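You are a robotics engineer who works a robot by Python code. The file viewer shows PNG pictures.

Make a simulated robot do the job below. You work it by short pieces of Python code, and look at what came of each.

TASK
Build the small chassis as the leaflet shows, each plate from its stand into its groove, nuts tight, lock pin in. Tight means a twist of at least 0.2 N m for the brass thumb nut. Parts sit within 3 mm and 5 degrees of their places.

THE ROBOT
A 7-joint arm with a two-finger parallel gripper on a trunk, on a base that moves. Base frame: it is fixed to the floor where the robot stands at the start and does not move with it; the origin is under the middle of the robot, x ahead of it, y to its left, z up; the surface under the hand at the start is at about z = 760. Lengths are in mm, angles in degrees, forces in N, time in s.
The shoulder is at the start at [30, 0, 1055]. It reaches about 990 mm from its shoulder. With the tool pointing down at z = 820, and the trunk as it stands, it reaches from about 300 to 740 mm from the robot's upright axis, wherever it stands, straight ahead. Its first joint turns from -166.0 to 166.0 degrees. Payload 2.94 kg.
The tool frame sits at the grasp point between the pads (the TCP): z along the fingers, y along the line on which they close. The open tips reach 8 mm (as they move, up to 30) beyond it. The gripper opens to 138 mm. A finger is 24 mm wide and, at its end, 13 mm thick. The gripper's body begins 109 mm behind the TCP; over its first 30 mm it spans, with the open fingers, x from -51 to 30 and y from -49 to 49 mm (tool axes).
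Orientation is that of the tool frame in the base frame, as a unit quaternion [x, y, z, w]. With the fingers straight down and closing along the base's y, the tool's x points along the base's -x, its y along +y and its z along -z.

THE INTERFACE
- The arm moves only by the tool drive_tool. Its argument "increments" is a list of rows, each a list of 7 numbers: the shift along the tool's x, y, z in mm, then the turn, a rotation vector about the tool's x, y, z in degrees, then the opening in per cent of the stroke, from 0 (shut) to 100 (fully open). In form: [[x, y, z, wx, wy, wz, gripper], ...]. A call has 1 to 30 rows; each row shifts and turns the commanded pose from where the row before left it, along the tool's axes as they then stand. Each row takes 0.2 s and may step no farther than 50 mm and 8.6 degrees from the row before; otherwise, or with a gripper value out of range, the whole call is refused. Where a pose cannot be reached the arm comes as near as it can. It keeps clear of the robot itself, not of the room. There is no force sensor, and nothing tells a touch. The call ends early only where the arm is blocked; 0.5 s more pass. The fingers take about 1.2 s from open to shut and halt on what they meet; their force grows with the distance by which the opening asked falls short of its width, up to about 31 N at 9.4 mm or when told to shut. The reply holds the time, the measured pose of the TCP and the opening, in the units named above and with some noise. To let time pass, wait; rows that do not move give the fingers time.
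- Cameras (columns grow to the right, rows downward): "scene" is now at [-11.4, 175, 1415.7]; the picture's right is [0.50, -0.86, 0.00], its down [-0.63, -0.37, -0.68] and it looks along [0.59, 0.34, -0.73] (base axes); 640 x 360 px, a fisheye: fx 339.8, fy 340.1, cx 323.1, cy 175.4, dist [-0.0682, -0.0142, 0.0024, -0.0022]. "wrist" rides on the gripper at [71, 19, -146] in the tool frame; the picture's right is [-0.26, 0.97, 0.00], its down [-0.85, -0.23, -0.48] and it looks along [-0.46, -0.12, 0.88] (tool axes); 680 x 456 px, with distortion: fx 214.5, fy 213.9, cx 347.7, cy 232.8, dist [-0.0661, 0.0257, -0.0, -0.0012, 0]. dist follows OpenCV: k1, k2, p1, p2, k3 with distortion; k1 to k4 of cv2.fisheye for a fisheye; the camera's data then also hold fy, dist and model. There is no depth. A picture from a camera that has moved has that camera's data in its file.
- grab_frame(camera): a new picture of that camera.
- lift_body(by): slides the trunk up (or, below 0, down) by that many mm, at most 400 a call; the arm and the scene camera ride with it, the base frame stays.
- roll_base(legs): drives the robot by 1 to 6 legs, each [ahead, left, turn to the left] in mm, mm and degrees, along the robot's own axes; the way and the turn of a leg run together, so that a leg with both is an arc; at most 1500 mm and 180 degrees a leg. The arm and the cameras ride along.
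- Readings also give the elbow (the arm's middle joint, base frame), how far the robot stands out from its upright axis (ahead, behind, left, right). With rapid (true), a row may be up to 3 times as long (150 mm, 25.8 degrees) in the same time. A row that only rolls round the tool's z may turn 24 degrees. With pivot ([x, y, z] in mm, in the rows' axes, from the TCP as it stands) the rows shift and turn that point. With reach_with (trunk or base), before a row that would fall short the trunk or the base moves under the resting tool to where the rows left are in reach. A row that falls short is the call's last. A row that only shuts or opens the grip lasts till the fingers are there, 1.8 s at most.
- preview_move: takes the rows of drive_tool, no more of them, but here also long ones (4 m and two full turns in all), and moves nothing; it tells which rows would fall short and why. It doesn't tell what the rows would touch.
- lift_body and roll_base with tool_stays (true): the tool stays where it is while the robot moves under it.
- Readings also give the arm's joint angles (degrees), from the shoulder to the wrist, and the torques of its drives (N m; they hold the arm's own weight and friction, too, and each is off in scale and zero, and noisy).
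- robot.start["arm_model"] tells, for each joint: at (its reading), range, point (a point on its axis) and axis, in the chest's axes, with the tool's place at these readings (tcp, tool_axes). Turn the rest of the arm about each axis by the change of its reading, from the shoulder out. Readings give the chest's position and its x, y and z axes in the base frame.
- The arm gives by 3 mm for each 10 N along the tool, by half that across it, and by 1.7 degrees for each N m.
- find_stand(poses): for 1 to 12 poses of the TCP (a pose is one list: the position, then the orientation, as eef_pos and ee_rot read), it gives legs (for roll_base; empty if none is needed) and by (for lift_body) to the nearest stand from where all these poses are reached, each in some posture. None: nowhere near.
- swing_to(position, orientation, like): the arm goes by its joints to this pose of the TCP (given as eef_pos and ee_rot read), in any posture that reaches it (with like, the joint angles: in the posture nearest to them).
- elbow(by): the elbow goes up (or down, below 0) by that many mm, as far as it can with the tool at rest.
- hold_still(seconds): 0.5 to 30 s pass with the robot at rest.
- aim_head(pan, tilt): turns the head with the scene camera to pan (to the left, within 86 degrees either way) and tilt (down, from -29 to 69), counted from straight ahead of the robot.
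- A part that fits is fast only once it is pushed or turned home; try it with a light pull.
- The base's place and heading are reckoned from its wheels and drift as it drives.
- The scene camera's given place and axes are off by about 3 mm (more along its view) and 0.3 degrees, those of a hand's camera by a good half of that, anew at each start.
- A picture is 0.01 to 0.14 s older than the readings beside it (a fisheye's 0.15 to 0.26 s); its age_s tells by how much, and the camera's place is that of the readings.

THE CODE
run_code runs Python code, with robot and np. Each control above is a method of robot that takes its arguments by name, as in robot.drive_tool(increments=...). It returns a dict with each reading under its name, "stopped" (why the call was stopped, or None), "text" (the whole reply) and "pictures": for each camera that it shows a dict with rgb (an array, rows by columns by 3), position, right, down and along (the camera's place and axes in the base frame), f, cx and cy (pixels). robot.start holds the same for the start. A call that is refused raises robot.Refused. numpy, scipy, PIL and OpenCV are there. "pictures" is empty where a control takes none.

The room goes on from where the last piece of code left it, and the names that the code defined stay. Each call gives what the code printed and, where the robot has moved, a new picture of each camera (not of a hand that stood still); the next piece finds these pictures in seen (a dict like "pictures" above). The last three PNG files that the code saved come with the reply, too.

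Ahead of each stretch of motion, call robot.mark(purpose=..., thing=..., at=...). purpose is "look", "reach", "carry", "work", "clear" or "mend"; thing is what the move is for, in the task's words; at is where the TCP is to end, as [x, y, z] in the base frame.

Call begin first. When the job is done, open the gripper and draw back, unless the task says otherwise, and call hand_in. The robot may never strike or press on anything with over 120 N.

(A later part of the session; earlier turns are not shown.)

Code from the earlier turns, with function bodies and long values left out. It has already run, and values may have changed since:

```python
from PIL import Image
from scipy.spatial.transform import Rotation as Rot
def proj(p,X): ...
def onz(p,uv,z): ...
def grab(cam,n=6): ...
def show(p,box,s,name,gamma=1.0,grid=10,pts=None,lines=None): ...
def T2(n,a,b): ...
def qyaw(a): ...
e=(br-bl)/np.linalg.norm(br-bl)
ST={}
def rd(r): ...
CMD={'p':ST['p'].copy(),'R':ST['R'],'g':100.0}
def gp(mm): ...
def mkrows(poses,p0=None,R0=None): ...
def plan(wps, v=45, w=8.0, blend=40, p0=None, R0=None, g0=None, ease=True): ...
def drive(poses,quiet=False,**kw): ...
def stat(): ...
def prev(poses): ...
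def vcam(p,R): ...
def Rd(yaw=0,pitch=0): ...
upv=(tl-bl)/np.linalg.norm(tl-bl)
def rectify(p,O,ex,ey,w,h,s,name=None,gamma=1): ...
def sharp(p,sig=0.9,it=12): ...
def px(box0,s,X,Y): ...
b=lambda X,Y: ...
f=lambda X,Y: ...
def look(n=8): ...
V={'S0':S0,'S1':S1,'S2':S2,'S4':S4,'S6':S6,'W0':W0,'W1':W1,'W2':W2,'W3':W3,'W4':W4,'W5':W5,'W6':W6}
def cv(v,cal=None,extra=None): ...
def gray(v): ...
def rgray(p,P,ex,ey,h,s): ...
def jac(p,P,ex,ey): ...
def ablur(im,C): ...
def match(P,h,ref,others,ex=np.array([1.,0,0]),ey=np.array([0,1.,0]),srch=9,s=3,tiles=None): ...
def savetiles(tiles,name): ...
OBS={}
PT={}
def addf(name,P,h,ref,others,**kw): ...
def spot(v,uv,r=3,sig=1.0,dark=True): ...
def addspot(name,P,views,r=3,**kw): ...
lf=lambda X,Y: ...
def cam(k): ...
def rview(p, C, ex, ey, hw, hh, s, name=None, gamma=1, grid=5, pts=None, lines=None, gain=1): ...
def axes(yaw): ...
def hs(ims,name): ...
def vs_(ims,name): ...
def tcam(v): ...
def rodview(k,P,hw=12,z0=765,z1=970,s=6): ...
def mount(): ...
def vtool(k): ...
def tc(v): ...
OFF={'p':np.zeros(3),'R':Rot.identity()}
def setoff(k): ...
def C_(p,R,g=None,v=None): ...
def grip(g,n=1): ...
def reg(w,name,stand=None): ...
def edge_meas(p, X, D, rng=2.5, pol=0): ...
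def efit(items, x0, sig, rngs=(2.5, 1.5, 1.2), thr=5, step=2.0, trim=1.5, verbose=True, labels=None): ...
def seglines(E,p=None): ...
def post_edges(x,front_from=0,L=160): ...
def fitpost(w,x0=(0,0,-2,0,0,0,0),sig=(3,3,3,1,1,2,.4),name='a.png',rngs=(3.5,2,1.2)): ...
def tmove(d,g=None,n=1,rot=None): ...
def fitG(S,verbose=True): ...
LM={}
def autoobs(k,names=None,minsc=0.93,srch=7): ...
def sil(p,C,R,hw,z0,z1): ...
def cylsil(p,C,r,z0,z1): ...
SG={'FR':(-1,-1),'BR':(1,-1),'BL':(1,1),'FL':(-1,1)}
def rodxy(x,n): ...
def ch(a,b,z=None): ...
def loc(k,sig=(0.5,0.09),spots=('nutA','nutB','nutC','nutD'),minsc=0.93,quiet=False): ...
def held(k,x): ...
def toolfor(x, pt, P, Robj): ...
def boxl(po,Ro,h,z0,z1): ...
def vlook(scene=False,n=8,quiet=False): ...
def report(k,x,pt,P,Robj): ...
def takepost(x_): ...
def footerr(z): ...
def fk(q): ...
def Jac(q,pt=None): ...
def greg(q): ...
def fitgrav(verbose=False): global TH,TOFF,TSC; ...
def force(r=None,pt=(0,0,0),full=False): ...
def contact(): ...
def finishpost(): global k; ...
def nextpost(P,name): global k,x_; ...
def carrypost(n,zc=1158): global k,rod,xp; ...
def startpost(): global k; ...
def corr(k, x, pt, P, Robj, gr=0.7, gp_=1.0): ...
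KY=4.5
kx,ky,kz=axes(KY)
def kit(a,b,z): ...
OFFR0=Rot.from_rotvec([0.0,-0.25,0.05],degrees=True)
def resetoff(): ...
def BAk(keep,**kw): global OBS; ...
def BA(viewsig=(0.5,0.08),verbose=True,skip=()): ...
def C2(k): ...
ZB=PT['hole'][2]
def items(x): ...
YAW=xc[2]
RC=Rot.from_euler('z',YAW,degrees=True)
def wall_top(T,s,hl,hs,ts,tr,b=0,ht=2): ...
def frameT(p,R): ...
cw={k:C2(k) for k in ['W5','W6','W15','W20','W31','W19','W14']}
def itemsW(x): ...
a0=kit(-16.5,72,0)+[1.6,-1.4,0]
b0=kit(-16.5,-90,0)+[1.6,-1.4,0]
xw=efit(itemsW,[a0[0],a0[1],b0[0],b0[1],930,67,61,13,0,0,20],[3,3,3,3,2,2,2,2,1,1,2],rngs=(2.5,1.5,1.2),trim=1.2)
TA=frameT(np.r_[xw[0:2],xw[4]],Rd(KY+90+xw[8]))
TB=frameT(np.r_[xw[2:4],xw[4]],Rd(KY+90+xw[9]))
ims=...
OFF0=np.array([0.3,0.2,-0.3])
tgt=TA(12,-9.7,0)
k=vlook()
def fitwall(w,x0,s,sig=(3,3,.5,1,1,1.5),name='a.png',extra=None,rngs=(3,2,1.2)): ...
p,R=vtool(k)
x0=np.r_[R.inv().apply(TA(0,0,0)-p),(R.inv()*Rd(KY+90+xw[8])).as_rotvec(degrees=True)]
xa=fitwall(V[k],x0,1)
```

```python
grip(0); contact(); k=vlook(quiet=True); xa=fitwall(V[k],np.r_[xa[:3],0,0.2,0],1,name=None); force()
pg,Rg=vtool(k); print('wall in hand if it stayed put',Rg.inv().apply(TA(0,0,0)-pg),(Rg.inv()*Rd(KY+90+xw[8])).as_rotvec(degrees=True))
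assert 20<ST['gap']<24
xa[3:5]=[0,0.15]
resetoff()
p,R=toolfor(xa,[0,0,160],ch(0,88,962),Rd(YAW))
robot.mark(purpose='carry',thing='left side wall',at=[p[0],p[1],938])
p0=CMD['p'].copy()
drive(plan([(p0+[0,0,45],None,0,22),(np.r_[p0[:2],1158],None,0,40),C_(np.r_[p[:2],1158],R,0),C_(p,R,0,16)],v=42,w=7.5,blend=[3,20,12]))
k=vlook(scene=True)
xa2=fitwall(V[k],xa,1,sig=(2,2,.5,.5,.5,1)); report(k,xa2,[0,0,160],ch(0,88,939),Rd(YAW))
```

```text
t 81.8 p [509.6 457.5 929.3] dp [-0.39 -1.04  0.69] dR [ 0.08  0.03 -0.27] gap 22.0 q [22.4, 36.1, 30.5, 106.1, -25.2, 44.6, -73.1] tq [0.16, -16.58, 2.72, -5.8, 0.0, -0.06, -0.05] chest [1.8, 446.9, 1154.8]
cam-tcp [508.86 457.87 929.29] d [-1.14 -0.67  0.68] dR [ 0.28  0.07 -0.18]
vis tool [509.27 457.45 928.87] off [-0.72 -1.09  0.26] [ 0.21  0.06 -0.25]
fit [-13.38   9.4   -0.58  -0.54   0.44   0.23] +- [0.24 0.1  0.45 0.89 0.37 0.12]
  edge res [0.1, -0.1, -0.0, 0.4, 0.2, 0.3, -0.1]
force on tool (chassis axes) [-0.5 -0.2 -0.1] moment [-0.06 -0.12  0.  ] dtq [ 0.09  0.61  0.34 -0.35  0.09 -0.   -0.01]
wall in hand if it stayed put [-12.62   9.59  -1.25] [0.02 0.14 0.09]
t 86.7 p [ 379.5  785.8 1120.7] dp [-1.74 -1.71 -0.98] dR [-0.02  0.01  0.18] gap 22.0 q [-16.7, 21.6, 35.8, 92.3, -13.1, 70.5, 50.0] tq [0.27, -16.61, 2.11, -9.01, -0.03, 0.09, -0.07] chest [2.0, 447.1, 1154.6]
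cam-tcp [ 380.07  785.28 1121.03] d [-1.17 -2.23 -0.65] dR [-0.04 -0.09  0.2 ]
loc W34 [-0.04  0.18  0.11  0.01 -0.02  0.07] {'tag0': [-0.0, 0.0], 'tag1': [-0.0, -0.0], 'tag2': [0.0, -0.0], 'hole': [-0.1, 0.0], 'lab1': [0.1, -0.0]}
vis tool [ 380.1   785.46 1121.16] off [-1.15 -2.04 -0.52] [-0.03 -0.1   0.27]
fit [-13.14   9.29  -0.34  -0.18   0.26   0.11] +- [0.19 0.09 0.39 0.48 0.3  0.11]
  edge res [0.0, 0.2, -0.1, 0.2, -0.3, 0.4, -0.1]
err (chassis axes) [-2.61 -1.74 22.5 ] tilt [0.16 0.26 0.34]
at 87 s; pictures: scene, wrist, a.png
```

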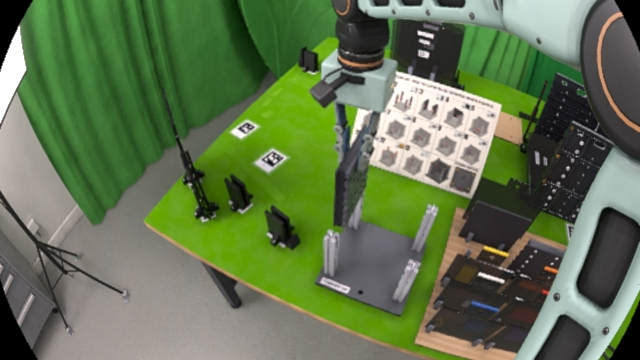

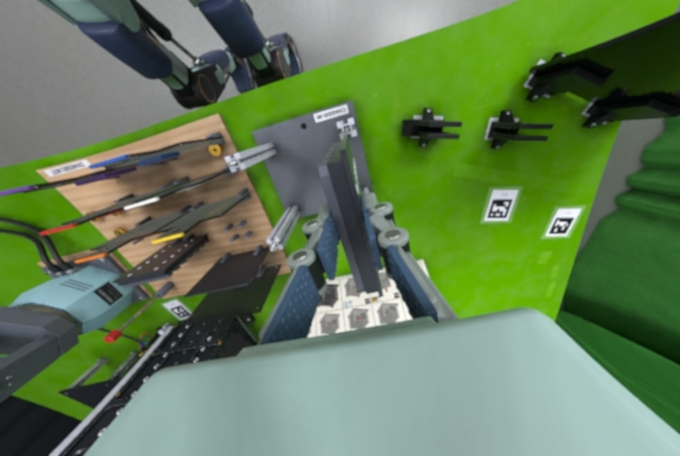

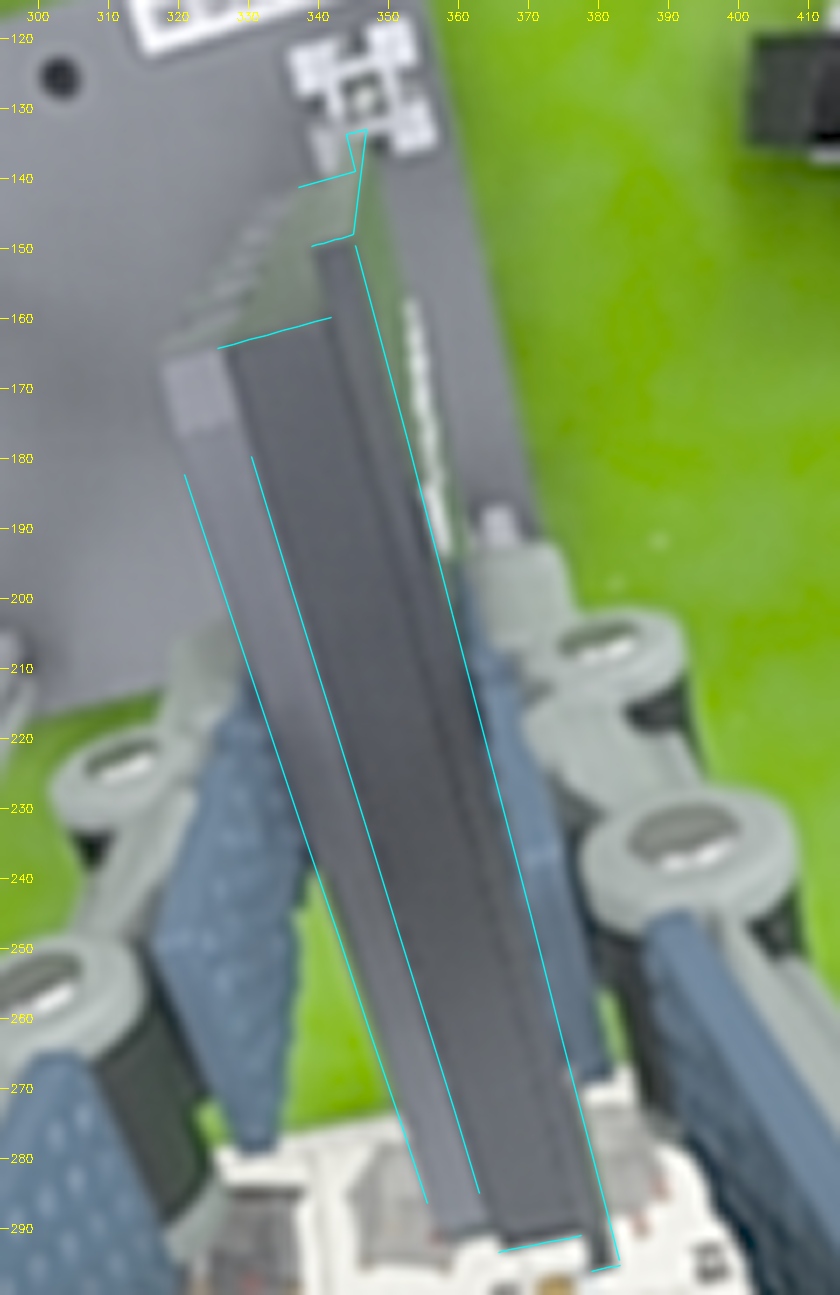

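```python
extraA=lambda T:[(T(58,2,160),T(20,2,160)),(T(60.9,-3,160),T(60.9,-13,160))]
xa2=fitwall(V[k],xa,1,sig=(2,2,.5,.6,.3,1),extra=extraA,name=None); report(k,xa2,[0,0,160],ch(0,88,939),Rd(YAW))
def wall_lines(T,s):
    return [np.array([T(67.6,2*s,0),T(67.6,2*s,160),T(67.6,-2*s,160),T(60.9,-2*s,160),T(60.9,-13.4*s,160),T(60.9,-13.4*s,0)]),np.array([T(67.6,2*s,160),T(-67.6,2*s,160)]),np.array([T(60.9,-20*s,0),T(60.9,-20*s,160),T(-60.9,-20*s,160),T(-60.9,-20*s,0)])]
def post_top(P,R):
    return [np.array([A,B]) for A,B in post_edges(np.r_[P,R.as_rotvec(degrees=True),0.1])[:24]]
po,Ro=held(k,xa2); T=frameT(po,Ro); c=cam(k); sk='S'+k[1:]
L=wall_lines(T,1)+post_top(ch(-75,88,938.9),Rd(YAW))
ws=sharp(V[k],.9,12)
show(ws,(320,108,375,170),12,'a.png',0.8,10); show(ws,(320,108,375,170),12,'b.png',0.8,10,lines=[proj(c,l) for l in L])
hs([np.array(Image.open('a.png')),np.array(Image.open('b.png'))],'a.png')
ss=sharp(V[sk],.8,8); show(ss,(315,130,385,250),8,'b.png',0.6,10); show(ss,(315,130,385,250),8,'c.png',0.6,10,lines=[proj(cam(sk),l) for l in L])
hs([np.array(Image.open('b.png')),np.array(Image.open('c.png'))],'b.png')
def fitposttop(views,n,z=None,skip=()):
    P0=ch(SG[n][0]*75,SG[n][1]*88,ZB+160); cs=[C2(v) for v in views]
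    it=lambda x:[(c,A,B) for c in cs for i,(A,B) in enumerate(post_edges(np.r_[x[:3],Rd(YAW+x[3]).as_rotvec(degrees=True),x[4]])[:24]) if i%6!=4 and i not in skip]
    x=efit(it,np.r_[P0,0,.2],[1,1,.5,2,.3],rngs=(1.8,1.3),verbose=False); print(n,views,'offset',RC.inv().apply(x[:3]-P0),'turn',x[3].round(2)); return x
for n,vs in [('FL',['W26','W30']),('FL',['W30']),('FL',['W34']),('BL',['W19']),('BL',['W16','W19','W30']),('BR',['W34']),('FR',['W34'])]: fitposttop(vs,n)
```

```text
fit [-13.12   9.29  -0.35  -0.33   0.23   0.1 ] +- [0.19 0.08 0.3  0.11 0.2  0.11]
  edge res [0.0, 0.2, -0.1, 0.3, -0.3, 0.4, -0.1, -0.4, -0.1]
err (chassis axes) [-2.55 -1.31 22.51] tilt [0.31 0.23 0.35]
FL ['W26', 'W30'] offset [-0.05  0.74  0.09] turn -0.12
FL ['W30'] offset [-0.34  0.06  0.7 ] turn -0.16
FL ['W34'] offset [0.09 0.47 0.05] turn 0.47
BL ['W19'] offset [0.9  0.27 0.89] turn 0.41
BL ['W16', 'W19', 'W30'] offset [0.92 0.45 0.7 ] turn 0.46
BR ['W34'] offset [-0.05  0.38  0.01] turn 0.41
FR ['W34'] offset [0.52 0.33 0.  ] turn 0.17
at 87 s; pictures: a.png, c.png, b.png
```

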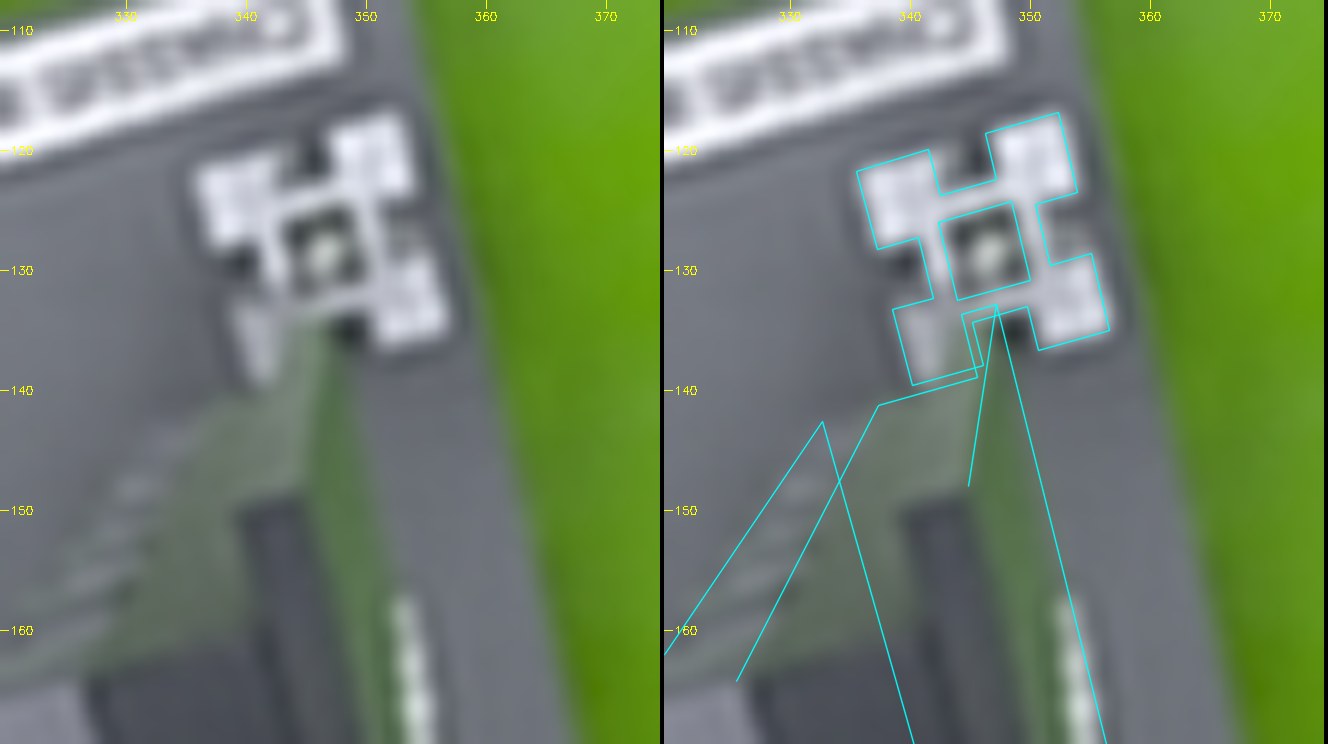

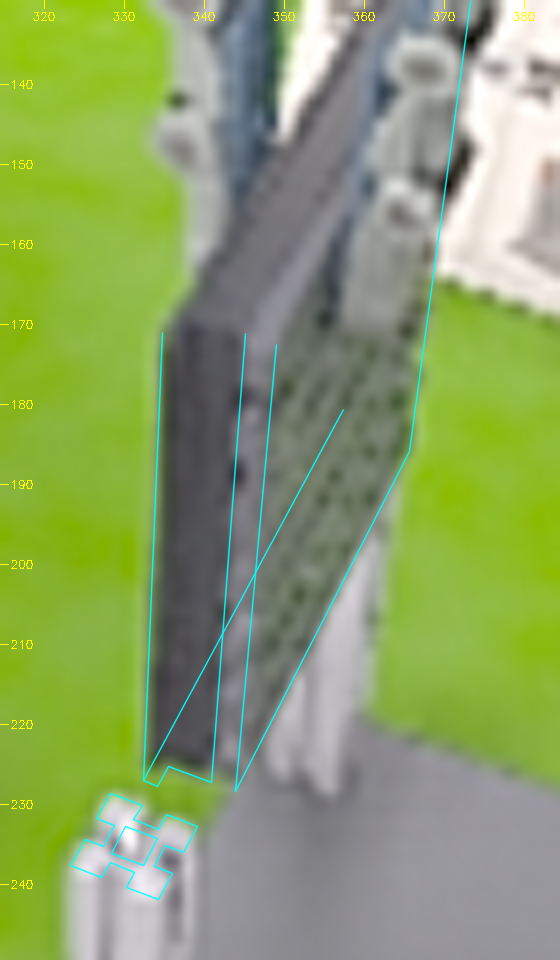

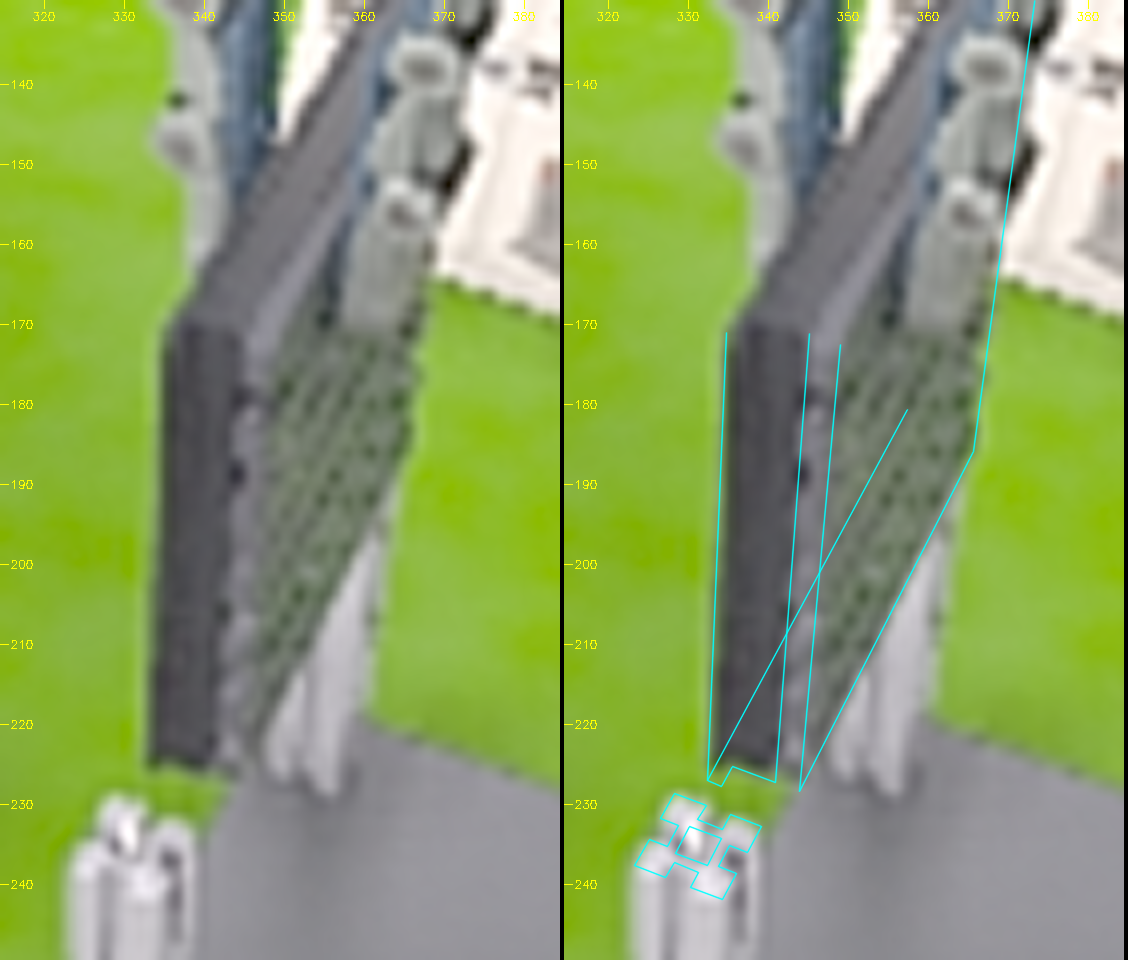

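```python
xa=xa2.copy(); GOAL=lambda z:ch(0.45,88.45,z)
def step(k,x,pt,P,Robj,gr=0.7,keep=0.6,v=10):
    p,R=corr(k,x,pt,P,Robj,gr); p=p+(1-keep)*(OFF['p']-OFF0)*[1,1,0.5]; drive(plan([(p,R,None)],v=v))
step(k,xa,[0,0,160],GOAL(942.5),Rd(YAW))
k=vlook(quiet=True); d,t=report(k,xa,[0,0,160],GOAL(939),Rd(YAW))
po,Ro=held(k,xa); L=wall_lines(frameT(po,Ro),1)+post_top(ch(-75,88.5,938.9),Rd(YAW)); ws=sharp(V[k],.9,12); c=cam(k)
show(ws,(320,108,375,170),12,'a.png',0.8,10); show(ws,(320,108,375,170),12,'b.png',0.8,10,lines=[proj(c,l) for l in L])
hs([np.array(Image.open('a.png')),np.array(Image.open('b.png'))],'b.png')
import os; os.remove('a.png')
```

```text
t 87.5 p [ 383.1  786.2 1100.9] dp [ 0.11 -3.02 -1.73] dR [-0.14 -0.17  0.2 ] gap 22.0 q [-17.6, 23.0, 35.0, 93.7, -14.5, 67.8, 51.3] tq [0.1, -17.22, 2.23, -8.56, -0.08, -0.01, 0.01] chest [2.1, 447.1, 1154.6]
cam-tcp [ 384.04  787.6  1100.66] d [ 1.06 -1.61 -1.97] dR [-0.09 -0.36  0.12]
vis tool [ 383.41  787.22 1101.25] off [ 0.42 -1.99 -1.38] [-0.1  -0.32  0.13]
err (chassis axes) [ 1.54 -1.18  2.63] tilt [ 0.01 -0.14 -0.03]
at 88 s; pictures: scene, wrist, b.png
```

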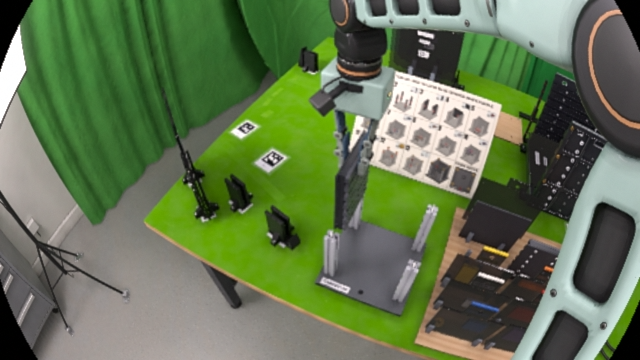

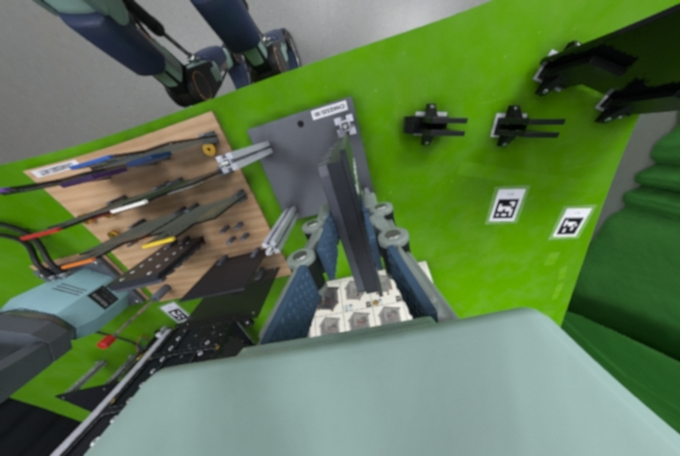

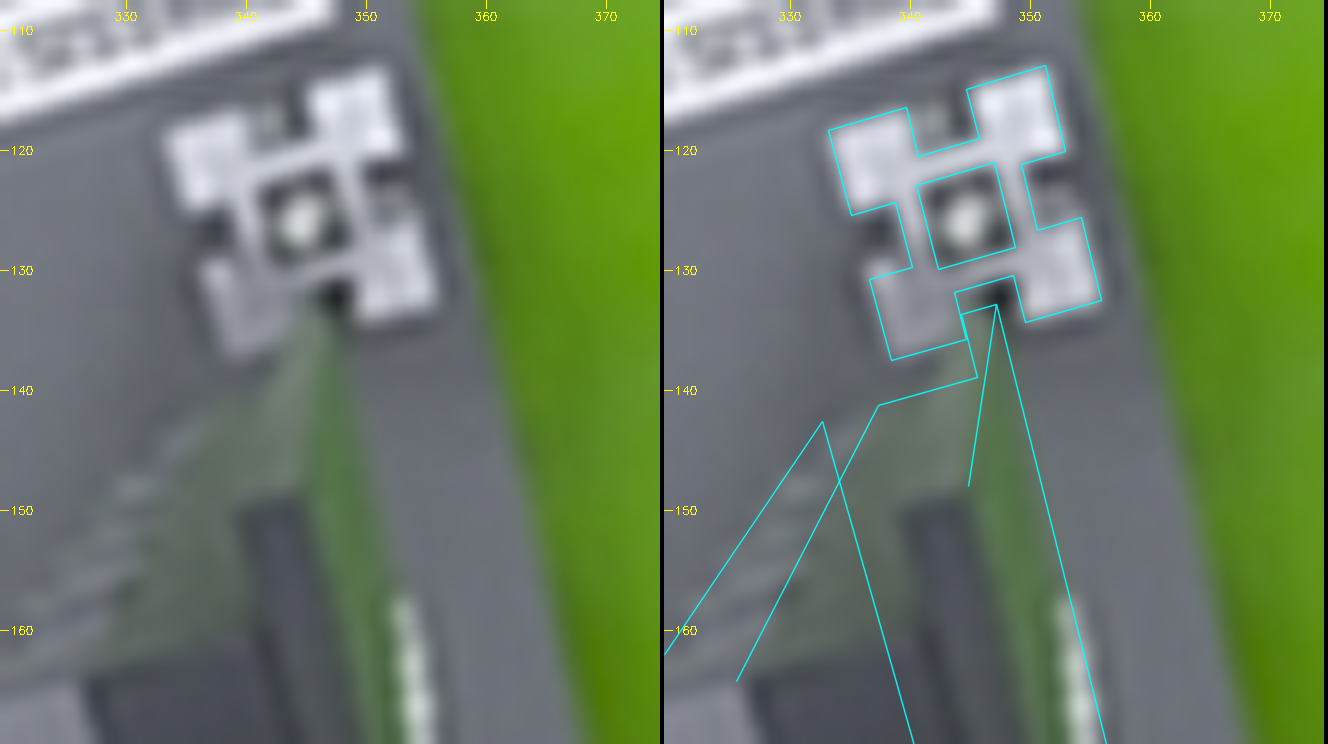

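```python
def nudge(x,pt,P,Robj,tol=(0.6,0.8),n=2,gain=0.9):
    global k
    for i in range(n+1):
        d,t=report(k,x,pt,P,Robj); dc=RC.inv().apply(d)
        if (abs(dc[0])<tol[0] and abs(dc[1])<tol[1]): return True,d
        if i==n: return False,d
        drive([(CMD['p']-gain*np.r_[d[:2],0],CMD['R'],CMD['g'])],quiet=True); k=vlook(quiet=True)
ok,d=nudge(xa,[0,0,160],GOAL(939),Rd(YAW),n=1)
if ok:
    drive(plan([(CMD['p']-d*[.5,.5,1]+[0,0,-6],None,None)],v=4)); contact(); k=vlook(quiet=True); d,t=report(k,xa,[0,0,160],GOAL(933),Rd(YAW)); w=force(pt=(-13,9,160))
```

```text
err (chassis axes) [ 1.54 -1.18  2.63] tilt [ 0.01 -0.14 -0.03]
cam-tcp [ 382.82  790.34 1101.7 ] d [ 1.29  0.17 -0.93] dR [-0.16 -0.38  0.22]
vis tool [ 382.39  789.82 1101.48] off [ 0.86 -0.35 -1.15] [-0.15 -0.28  0.16]
err (chassis axes) [0.6  1.35 2.85] tilt [-0.04 -0.1  -0.  ]
at 88 s; pictures: scene, wrist
```

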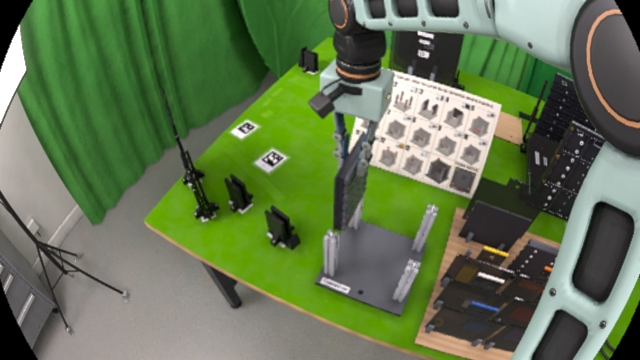

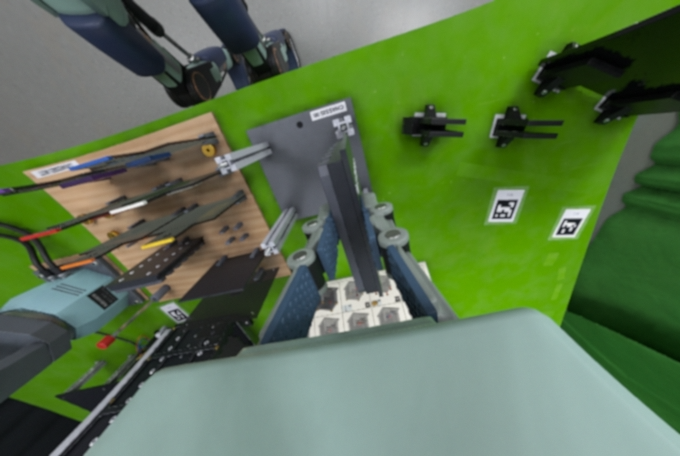

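```python
p1=CMD['p']-np.r_[0.7*d[:2],1.0]
drive([(p1,CMD['R'],0.),(p1+[0,0,-2.5],CMD['R'],0.),(p1+[0,0,-5.3],CMD['R'],0.)]); contact(); k=vlook(quiet=True); d,t=report(k,xa,[0,0,160],GOAL(939),Rd(YAW)); w=force(pt=(-13,9,160))
show(sharp(V[k],.9,12),(320,108,375,170),12,'a.png',0.8,10)
```

```text
t 89.1 p [ 381.9  788.7 1094.6] dp [ 0.72 -0.49 -1.73] dR [-0.14 -0.05  0.2 ] gap 22.0 q [-17.8, 23.2, 34.9, 94.5, -14.6, 66.9, 51.7] tq [-0.44, -16.09, 2.21, -8.9, -0.14, -0.08, -0.03] chest [2.1, 447.1, 1154.6]
cam-tcp [ 381.18  787.25 1094.42] d [ 0.   -1.94 -1.9 ] dR [-0.05 -0.34  0.08]
vis tool [ 381.06  787.27 1094.96] off [-0.12 -1.92 -1.37] [-0.1  -0.37  0.15]
err (chassis axes) [-0.65 -0.96 -3.65] tilt [ 0.01 -0.2  -0.01]
force on tool (chassis axes) [-0.3 -0.2 -3.8] moment [ 0.13  0.01 -0.  ] dtq [-0.51 -1.09  0.24 -1.63 -0.18 -0.05  0.01]
at 89 s; pictures: scene, wrist, a.png
```

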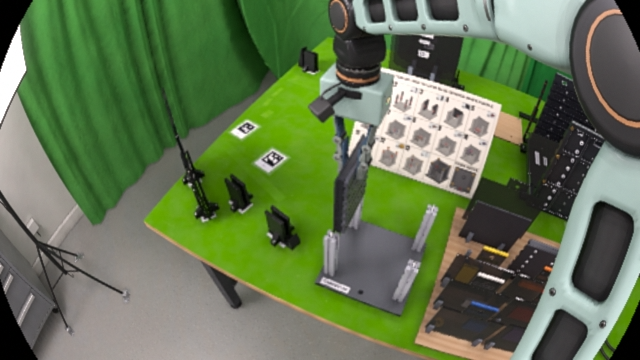

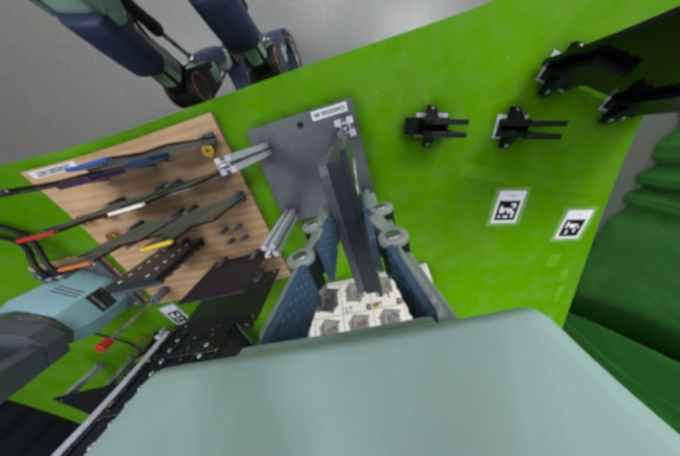

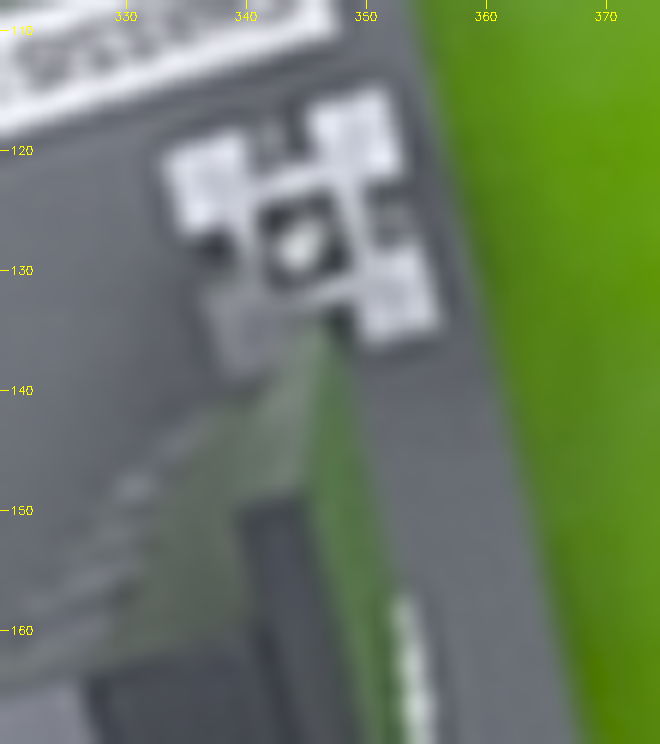

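```python
drive(plan([(CMD['p']+[0.3,0.5,-45],None,None)],v=12)); contact(); w=force(pt=(-13,9,100))
def slidehome(x,goal,pt=(0,0,160),z=None,press=2.5):
    global k
    k=vlook(quiet=True); d,t=report(k,x,pt,goal(ZB),Rd(YAW) if z is None else z)
    p=CMD['p']-d*[.5,.5,1]+[0,0,-press]
    drive(plan([(p+[0,0,12],None,0,22),(p,None,0,7)],blend=3)); contact(); w=force(pt=(x[0],x[1],80))
    k=vlook(scene=True,quiet=True); return report(k,x,pt,goal(ZB),Rd(YAW) if z is None else z)
if w[2]<3: d,t=slidehome(xa,GOAL,press=3.5)
```

```text
t 90.6 p [ 381.2  788.9 1048.4] dp [-0.28 -0.79 -2.93] dR [-0.14 -0.28  0.2 ] gap 22.0 q [-19.1, 25.9, 33.4, 98.5, -16.7, 60.4, 53.5] tq [-0.38, -17.61, 2.69, -7.93, 0.18, 0.2, 0.01] chest [2.2, 447.1, 1154.6]
force on tool (chassis axes) [ 1.1  0.2 -4.9] moment [0.05 0.05 0.05] dtq [-0.45 -2.1   0.61 -1.06  0.15  0.24  0.05]
cam-tcp [ 381.62  789.38 1049.43] d [ 0.14 -0.31 -1.89] dR [-0.04 -0.43  0.15]
vis tool [ 381.27  788.54 1049.59] off [-0.2  -1.15 -1.74] [-0.11 -0.39  0.14]
err (chassis axes) [ -0.29   0.25 111.08] tilt [-0.01 -0.22 -0.03]
t 92.4 p [380.6 788.9 936.4] dp [-1.03 -0.68 -0.35] dR [-0.03 -0.16  0.09] gap 22.0 q [-22.2, 36.2, 29.4, 103.8, -24.1, 46.4, 59.1] tq [0.3, -18.17, 3.33, -6.94, 0.0, 0.05, -0.02] chest [1.1, 447.7, 1155.7]
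force on tool (chassis axes) [-0.1 -0.2 -4. ] moment [ 0.12 -0.07  0.01] dtq [ 0.23 -0.82  0.95 -1.37 -0.04  0.09  0.02]
cam-tcp [382.86 787.06 937.18] d [ 1.22 -2.52  0.43] dR [-0.12 -0.29  0.06]
vis tool [382.14 788.11 936.82] off [ 0.51 -1.47  0.07] [-0.01 -0.19  0.13]
err (chassis axes) [ 0.    0.08 -1.71] tilt [ 0.11 -0.02 -0.03]
at 92 s; pictures: scene, wrist
```

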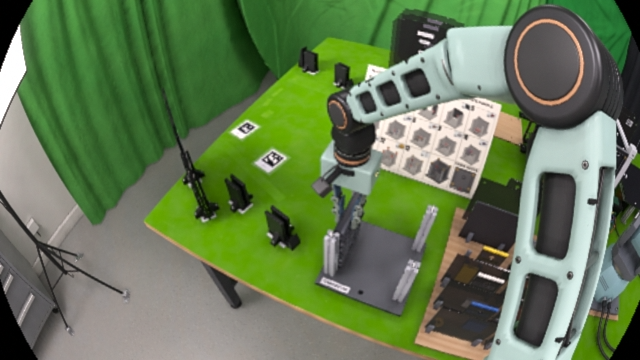

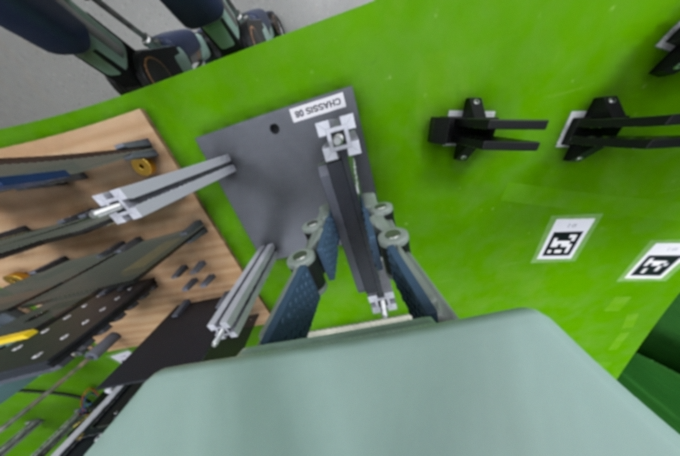

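```python
robot.mark(purpose='work',thing='left side wall',at=[382,788,935])
drive([(CMD['p']+[0,0,-3.5],CMD['R'],0.)]); contact(); w=force(pt=(-13,9,80)); k=vlook(quiet=True); d,t=report(k,xa,[0,0,160],GOAL(ZB),Rd(YAW))
x_=fitwall(V[k],xa,1,sig=(2,2,1.5,.6,.5,1))
```

```text
t 92.7 p [382.2 789.5 936.6] dp [ 0.57 -0.08  3.35] dR [-0.14 -0.05  0.09] gap 22.0 q [-22.3, 36.4, 29.3, 103.4, -24.1, 46.7, 59.1] tq [0.0, -15.91, 2.42, -6.64, -0.22, -0.53, -0.1] chest [0.7, 447.4, 1155.8]
force on tool (chassis axes) [-1.9 -1.5  2.1] moment [ 0.15 -0.11 -0.05] dtq [-0.07  1.51  0.03 -1.06 -0.26 -0.49 -0.06]
cam-tcp [382.51 790.03 935.81] d [0.88 0.44 2.56] dR [-0.12 -0.24  0.04]
vis tool [382.12 788.78 936.76] off [ 0.49 -0.8   3.52] [-0.18 -0.25  0.13]
err (chassis axes) [ 0.16  0.24 -1.79] tilt [-0.07 -0.07 -0.04]
fit [-13.06   9.32  -0.84  -0.43   0.17   0.04] +- [0.19 0.11 0.63 0.59 0.41 0.12]
  edge res [-0.1, 0.2, -0.1, -0.3, 0.2, 0.6, -0.2]
at 93 s; pictures: scene, wrist, a.png
```

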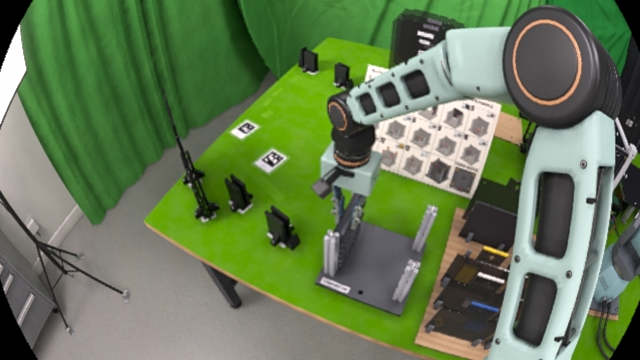

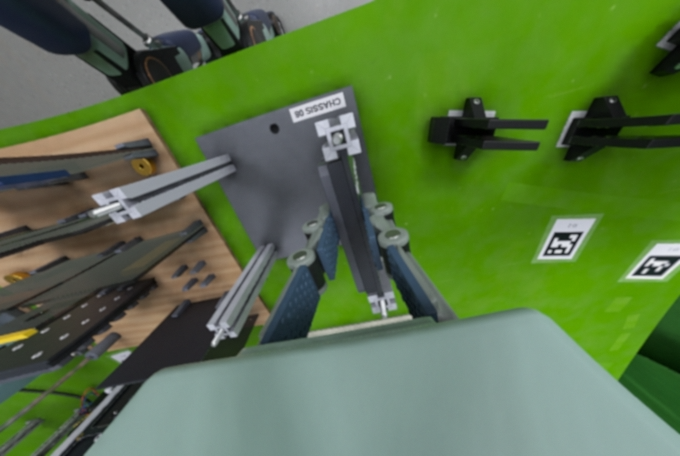

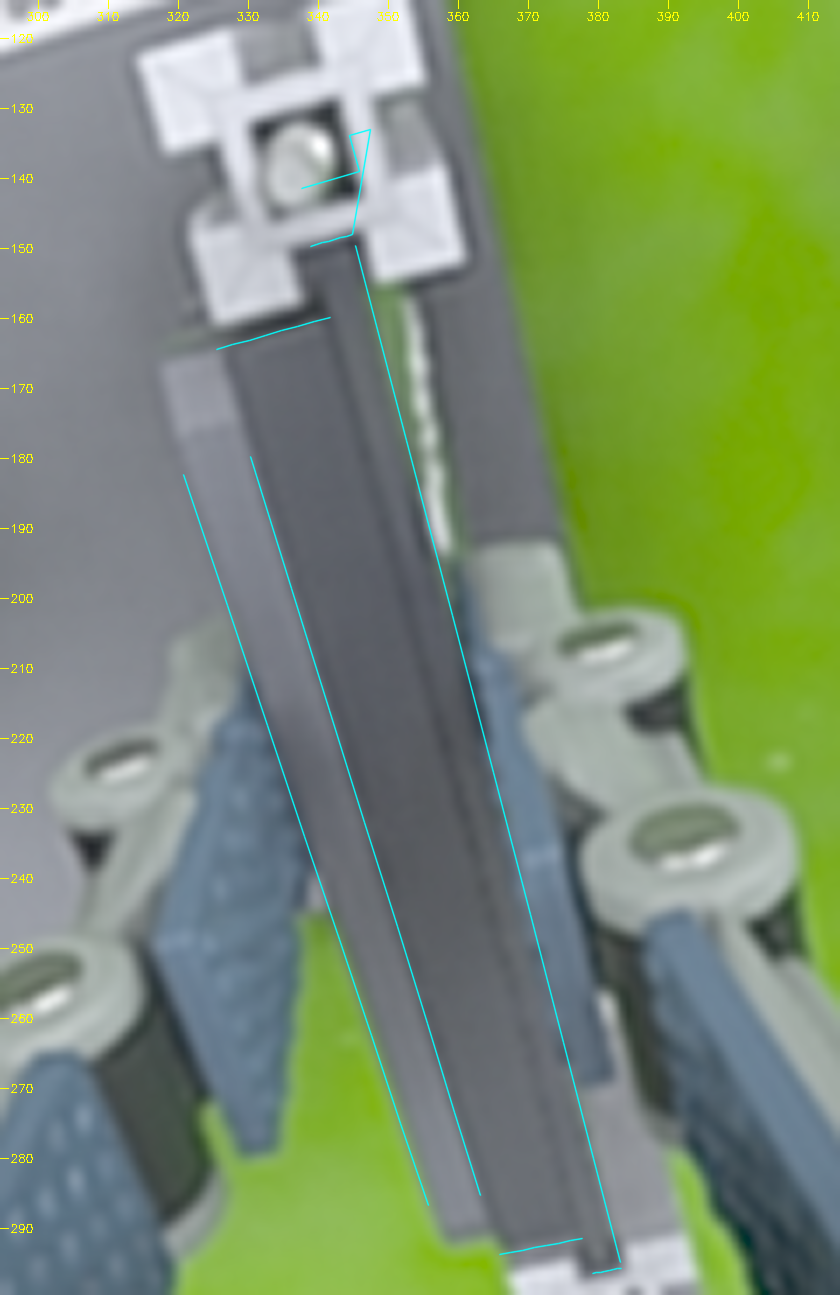

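```python
robot.mark(purpose='clear',thing='left side wall',at=[CMD['p'][0],CMD['p'][1],1020])
drive([(CMD['p']+[0,0,2.5],CMD['R'],gp(28)),(CMD['p']+[0,0,4],CMD['R'],gp(38))],quiet=True); contact()
OFF0=np.array([0.0,-0.7,-0.8]); resetoff()
RB=Rd(KY-90+xw[9]); TB2=frameT(np.r_[xw[2:4],xw[4]],RB)
tB=TB2(12,9.7,0); tB[2]=928
robot.mark(purpose='reach',thing='right side wall',at=tB.tolist())
p0=CMD['p'].copy()
drive(plan([(p0+[0,0,95],None,gp(38),35),C_(tB+[-10,30,100],RB,gp(40)),C_(tB+[0,0,42],RB,gp(38),20)],v=45,blend=[25,15]))
LM['L10']=(36,'W4',dict(ex=e,ey=-upv,s=2)); LM['L9']=(36,'W4',dict(ex=e,ey=-upv,s=2))
k=vlook(scene=True)
p,R=vtool(k); x0=np.r_[R.inv().apply(TB2(0,0,0)-p),(R.inv()*RB).as_rotvec(degrees=True)]; print(x0)
xb=fitwall(V[k],x0,-1)
```

```text
t 97.6 p [519.4 319.8 972.9] dp [-0.5  -1.71  2.1 ] dR [ 0.24 -0.16  0.04] gap 38.3 q [17.3, 31.3, 3.8, 99.0, -2.4, 49.8, 72.9] tq [0.18, -17.82, -0.1, -6.38, -0.05, -0.07, -0.03] chest [0.8, 447.6, 1155.3]
cam-tcp [519.67 319.28 971.6 ] d [-0.23 -2.24  0.8 ] dR [ 0.03 -0.27 -0.05]
loc W41 [ 0.05 -0.17  0.17 -0.06 -0.03 -0.01] {'tag0': [0.0, 0.0]}
vis tool [519.69 318.93 971.85] off [-0.21 -2.58  1.05] [-0.04 -0.31 -0.06]
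[-10.13  -9.36  41.69   0.05   0.04  -0.11]
fit [-11.19  -8.38  42.16   0.26   1.29   0.04] +- [0.16 0.1  0.46 0.96 0.38 0.14]
  edge res [-0.1, 0.3, 0.0, 0.5, -0.0, 0.2, 0.2]
at 98 s; pictures: scene, wrist, a.png
```

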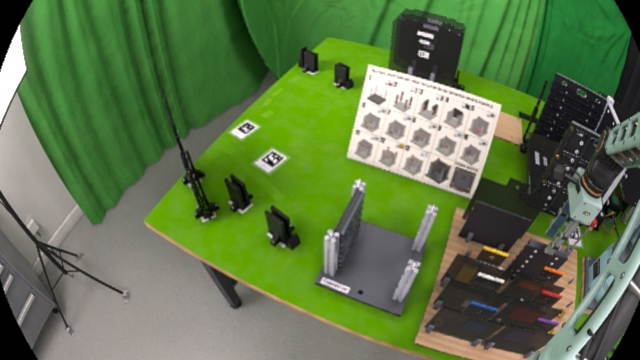

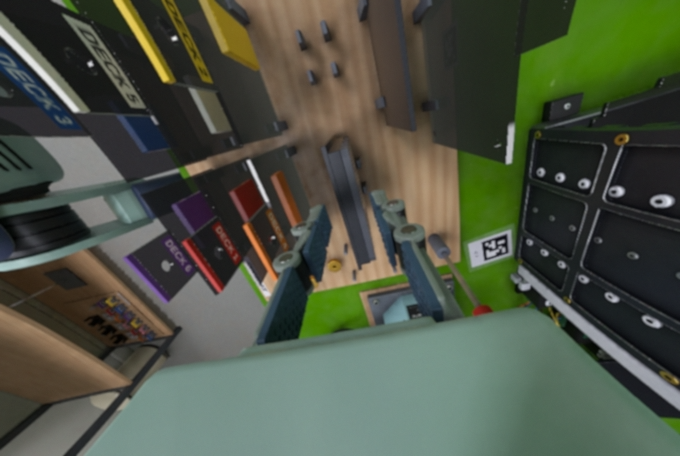

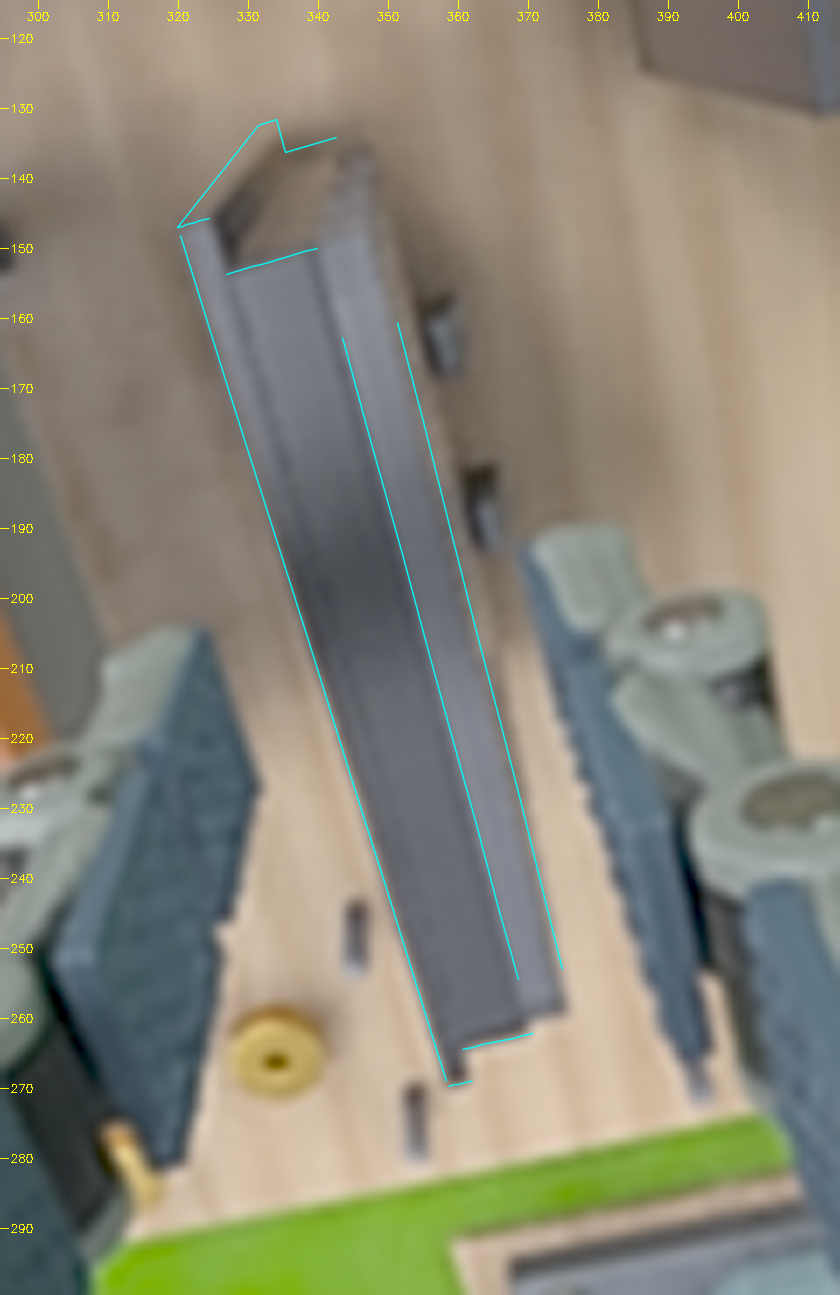

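```python
OBS['nutB'][k]=spot(V[k],proj(cam(k),PT['nutB']),3); loc(k); setoff(k)
OFF['p']=0.6*OFF['p']+0.4*OFF0
tB=TB2(12,10.0,0); tB[2]=927.5
drive(plan([C_(tB+[0,0,33],RB,gp(36)),C_(tB,RB,gp(32))],v=18,blend=4)+[C_(tB,RB,0.0)]); contact()
k=vlook(); OBS['nutB'][k]=spot(V[k],proj(cam(k),PT['nutB']),3); loc(k); force()
pg,Rg=vtool(k); x0=np.r_[Rg.inv().apply(TB2(0,0,0)-pg),(Rg.inv()*RB).as_rotvec(degrees=True)]; print('if it stayed put',x0)
xb=fitwall(V[k],np.r_[x0[0],-9.2,x0[2],0,x0[4],0],-1,sig=(2,1,.5,.4,.2,1),name=None)
assert 20<ST['gap']<24
OFF['p']=np.array([0.3,-0.5,-1.5]); OFF['R']=OFFR0
p,R=toolfor(xb,[0,0,159],ch(0.3,-87.7,958),Rd(YAW))
robot.mark(purpose='carry',thing='right side wall',at=[p[0],p[1],936])
p0=CMD['p'].copy()
drive(plan([(p0+[0,0,45],None,0,22),(np.r_[p0[:2],1160],None,0,40),C_(np.r_[p[:2],1160],R,0),C_(p,R,0,14)],v=42,w=7.5,blend=[3,15,12]))
k=vlook(scene=True)
xb2=fitwall(V[k],xb,-1,sig=(2,2,.5,.4,.2,1)); report(k,xb2,[0,0,159],ch(0.3,-87.7,939),Rd(YAW))
```

```text
loc W41 [ 0.05 -0.45  0.33 -0.12  0.05  0.1 ] {'tag0': [-0.0, -0.1], 'nutB': [0.0, 0.2]}
vis tool [519.6  318.48 972.1 ] off [-0.3  -3.03  1.3 ] [-0.09 -0.22  0.05]
t 99.3 p [520.3 320.7 925.5] dp [-0.08 -2.23 -1.54] dR [-0.02  0.03  0.04] gap 22.1 q [17.8, 36.0, 4.6, 100.1, -3.8, 44.3, 74.1] tq [0.3, -18.47, 0.37, -6.53, 0.16, 0.05, -0.1] chest [0.9, 447.5, 1155.8]
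cam-tcp [520.52 319.19 925.85] d [ 0.14 -3.74 -1.19] dR [-0.13  0.05  0.03]
loc W42 [ 0.05 -0.24  0.25 -0.08 -0.04 -0.02] {'tag0': [0.0, 0.0]}
vis tool [520.54 318.74 926.2 ] off [ 0.16 -4.19 -0.84] [-0.21  0.01  0.01]
loc W42 [-0.29  0.18  0.67 -0.08 -0.04 -0.05] {'tag0': [0.1, 0.0], 'nutB': [-0.1, -0.0]}
force on tool (chassis axes) [-0.3 -0.  -1.6] moment [-0.15 -0.11 -0.04] dtq [ 0.23 -0.11  0.31 -0.72  0.1   0.12 -0.06]
if it stayed put [-10.36  -9.85  -3.49  -0.24   0.1   -0.06]
fit [-11.77  -8.92  -2.38   0.1    0.3   -0.11] +- [0.11 0.09 0.29 0.39 0.17 0.13]
  edge res [-0.3, 0.2, 0.2, 0.5, -0.1, 0.2, 0.2]
t 104.4 p [ 394.9  631.  1116.8] dp [-0.13 -0.5   0.73] dR [ 0.22 -0.06 -0.28] gap 22.1 q [-2.8, 7.3, 26.2, 108.9, -3.4, 64.3, 26.0] tq [-0.13, -11.51, 0.22, -8.5, -0.07, -0.14, 0.03] chest [1.1, 447.7, 1155.8]
cam-tcp [ 395.18  631.52 1117.32] d [0.14 0.02 1.25] dR [ 0.19 -0.23 -0.05]
loc W43 [-0.32 -0.06 -0.03 -0.06  0.09 -0.03] {'tag0': [-0.0, 0.0], 'tag1': [-0.0, 0.0], 'tag2': [-0.0, -0.0], 'hole': [-0.0, -0.1], 'lab1': [0.0, 0.0], 'L11': [0.0, 0.0]}
vis tool [ 394.63  631.17 1117.19] off [-0.41 -0.32  1.12] [ 0.14 -0.14 -0.07]
fit [-11.67  -8.93  -2.27   0.06   0.31  -0.03] +- [0.31 0.09 0.35 0.39 0.18 0.14]
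  edge res [-0.0, 0.1, 0.1, -0.6, -0.3, -0.2, -0.1]
err (chassis axes) [-1.11  0.72 21.47] tilt [ 0.19  0.11 -0.2 ]
at 104 s; pictures: scene, wrist, a.png
```

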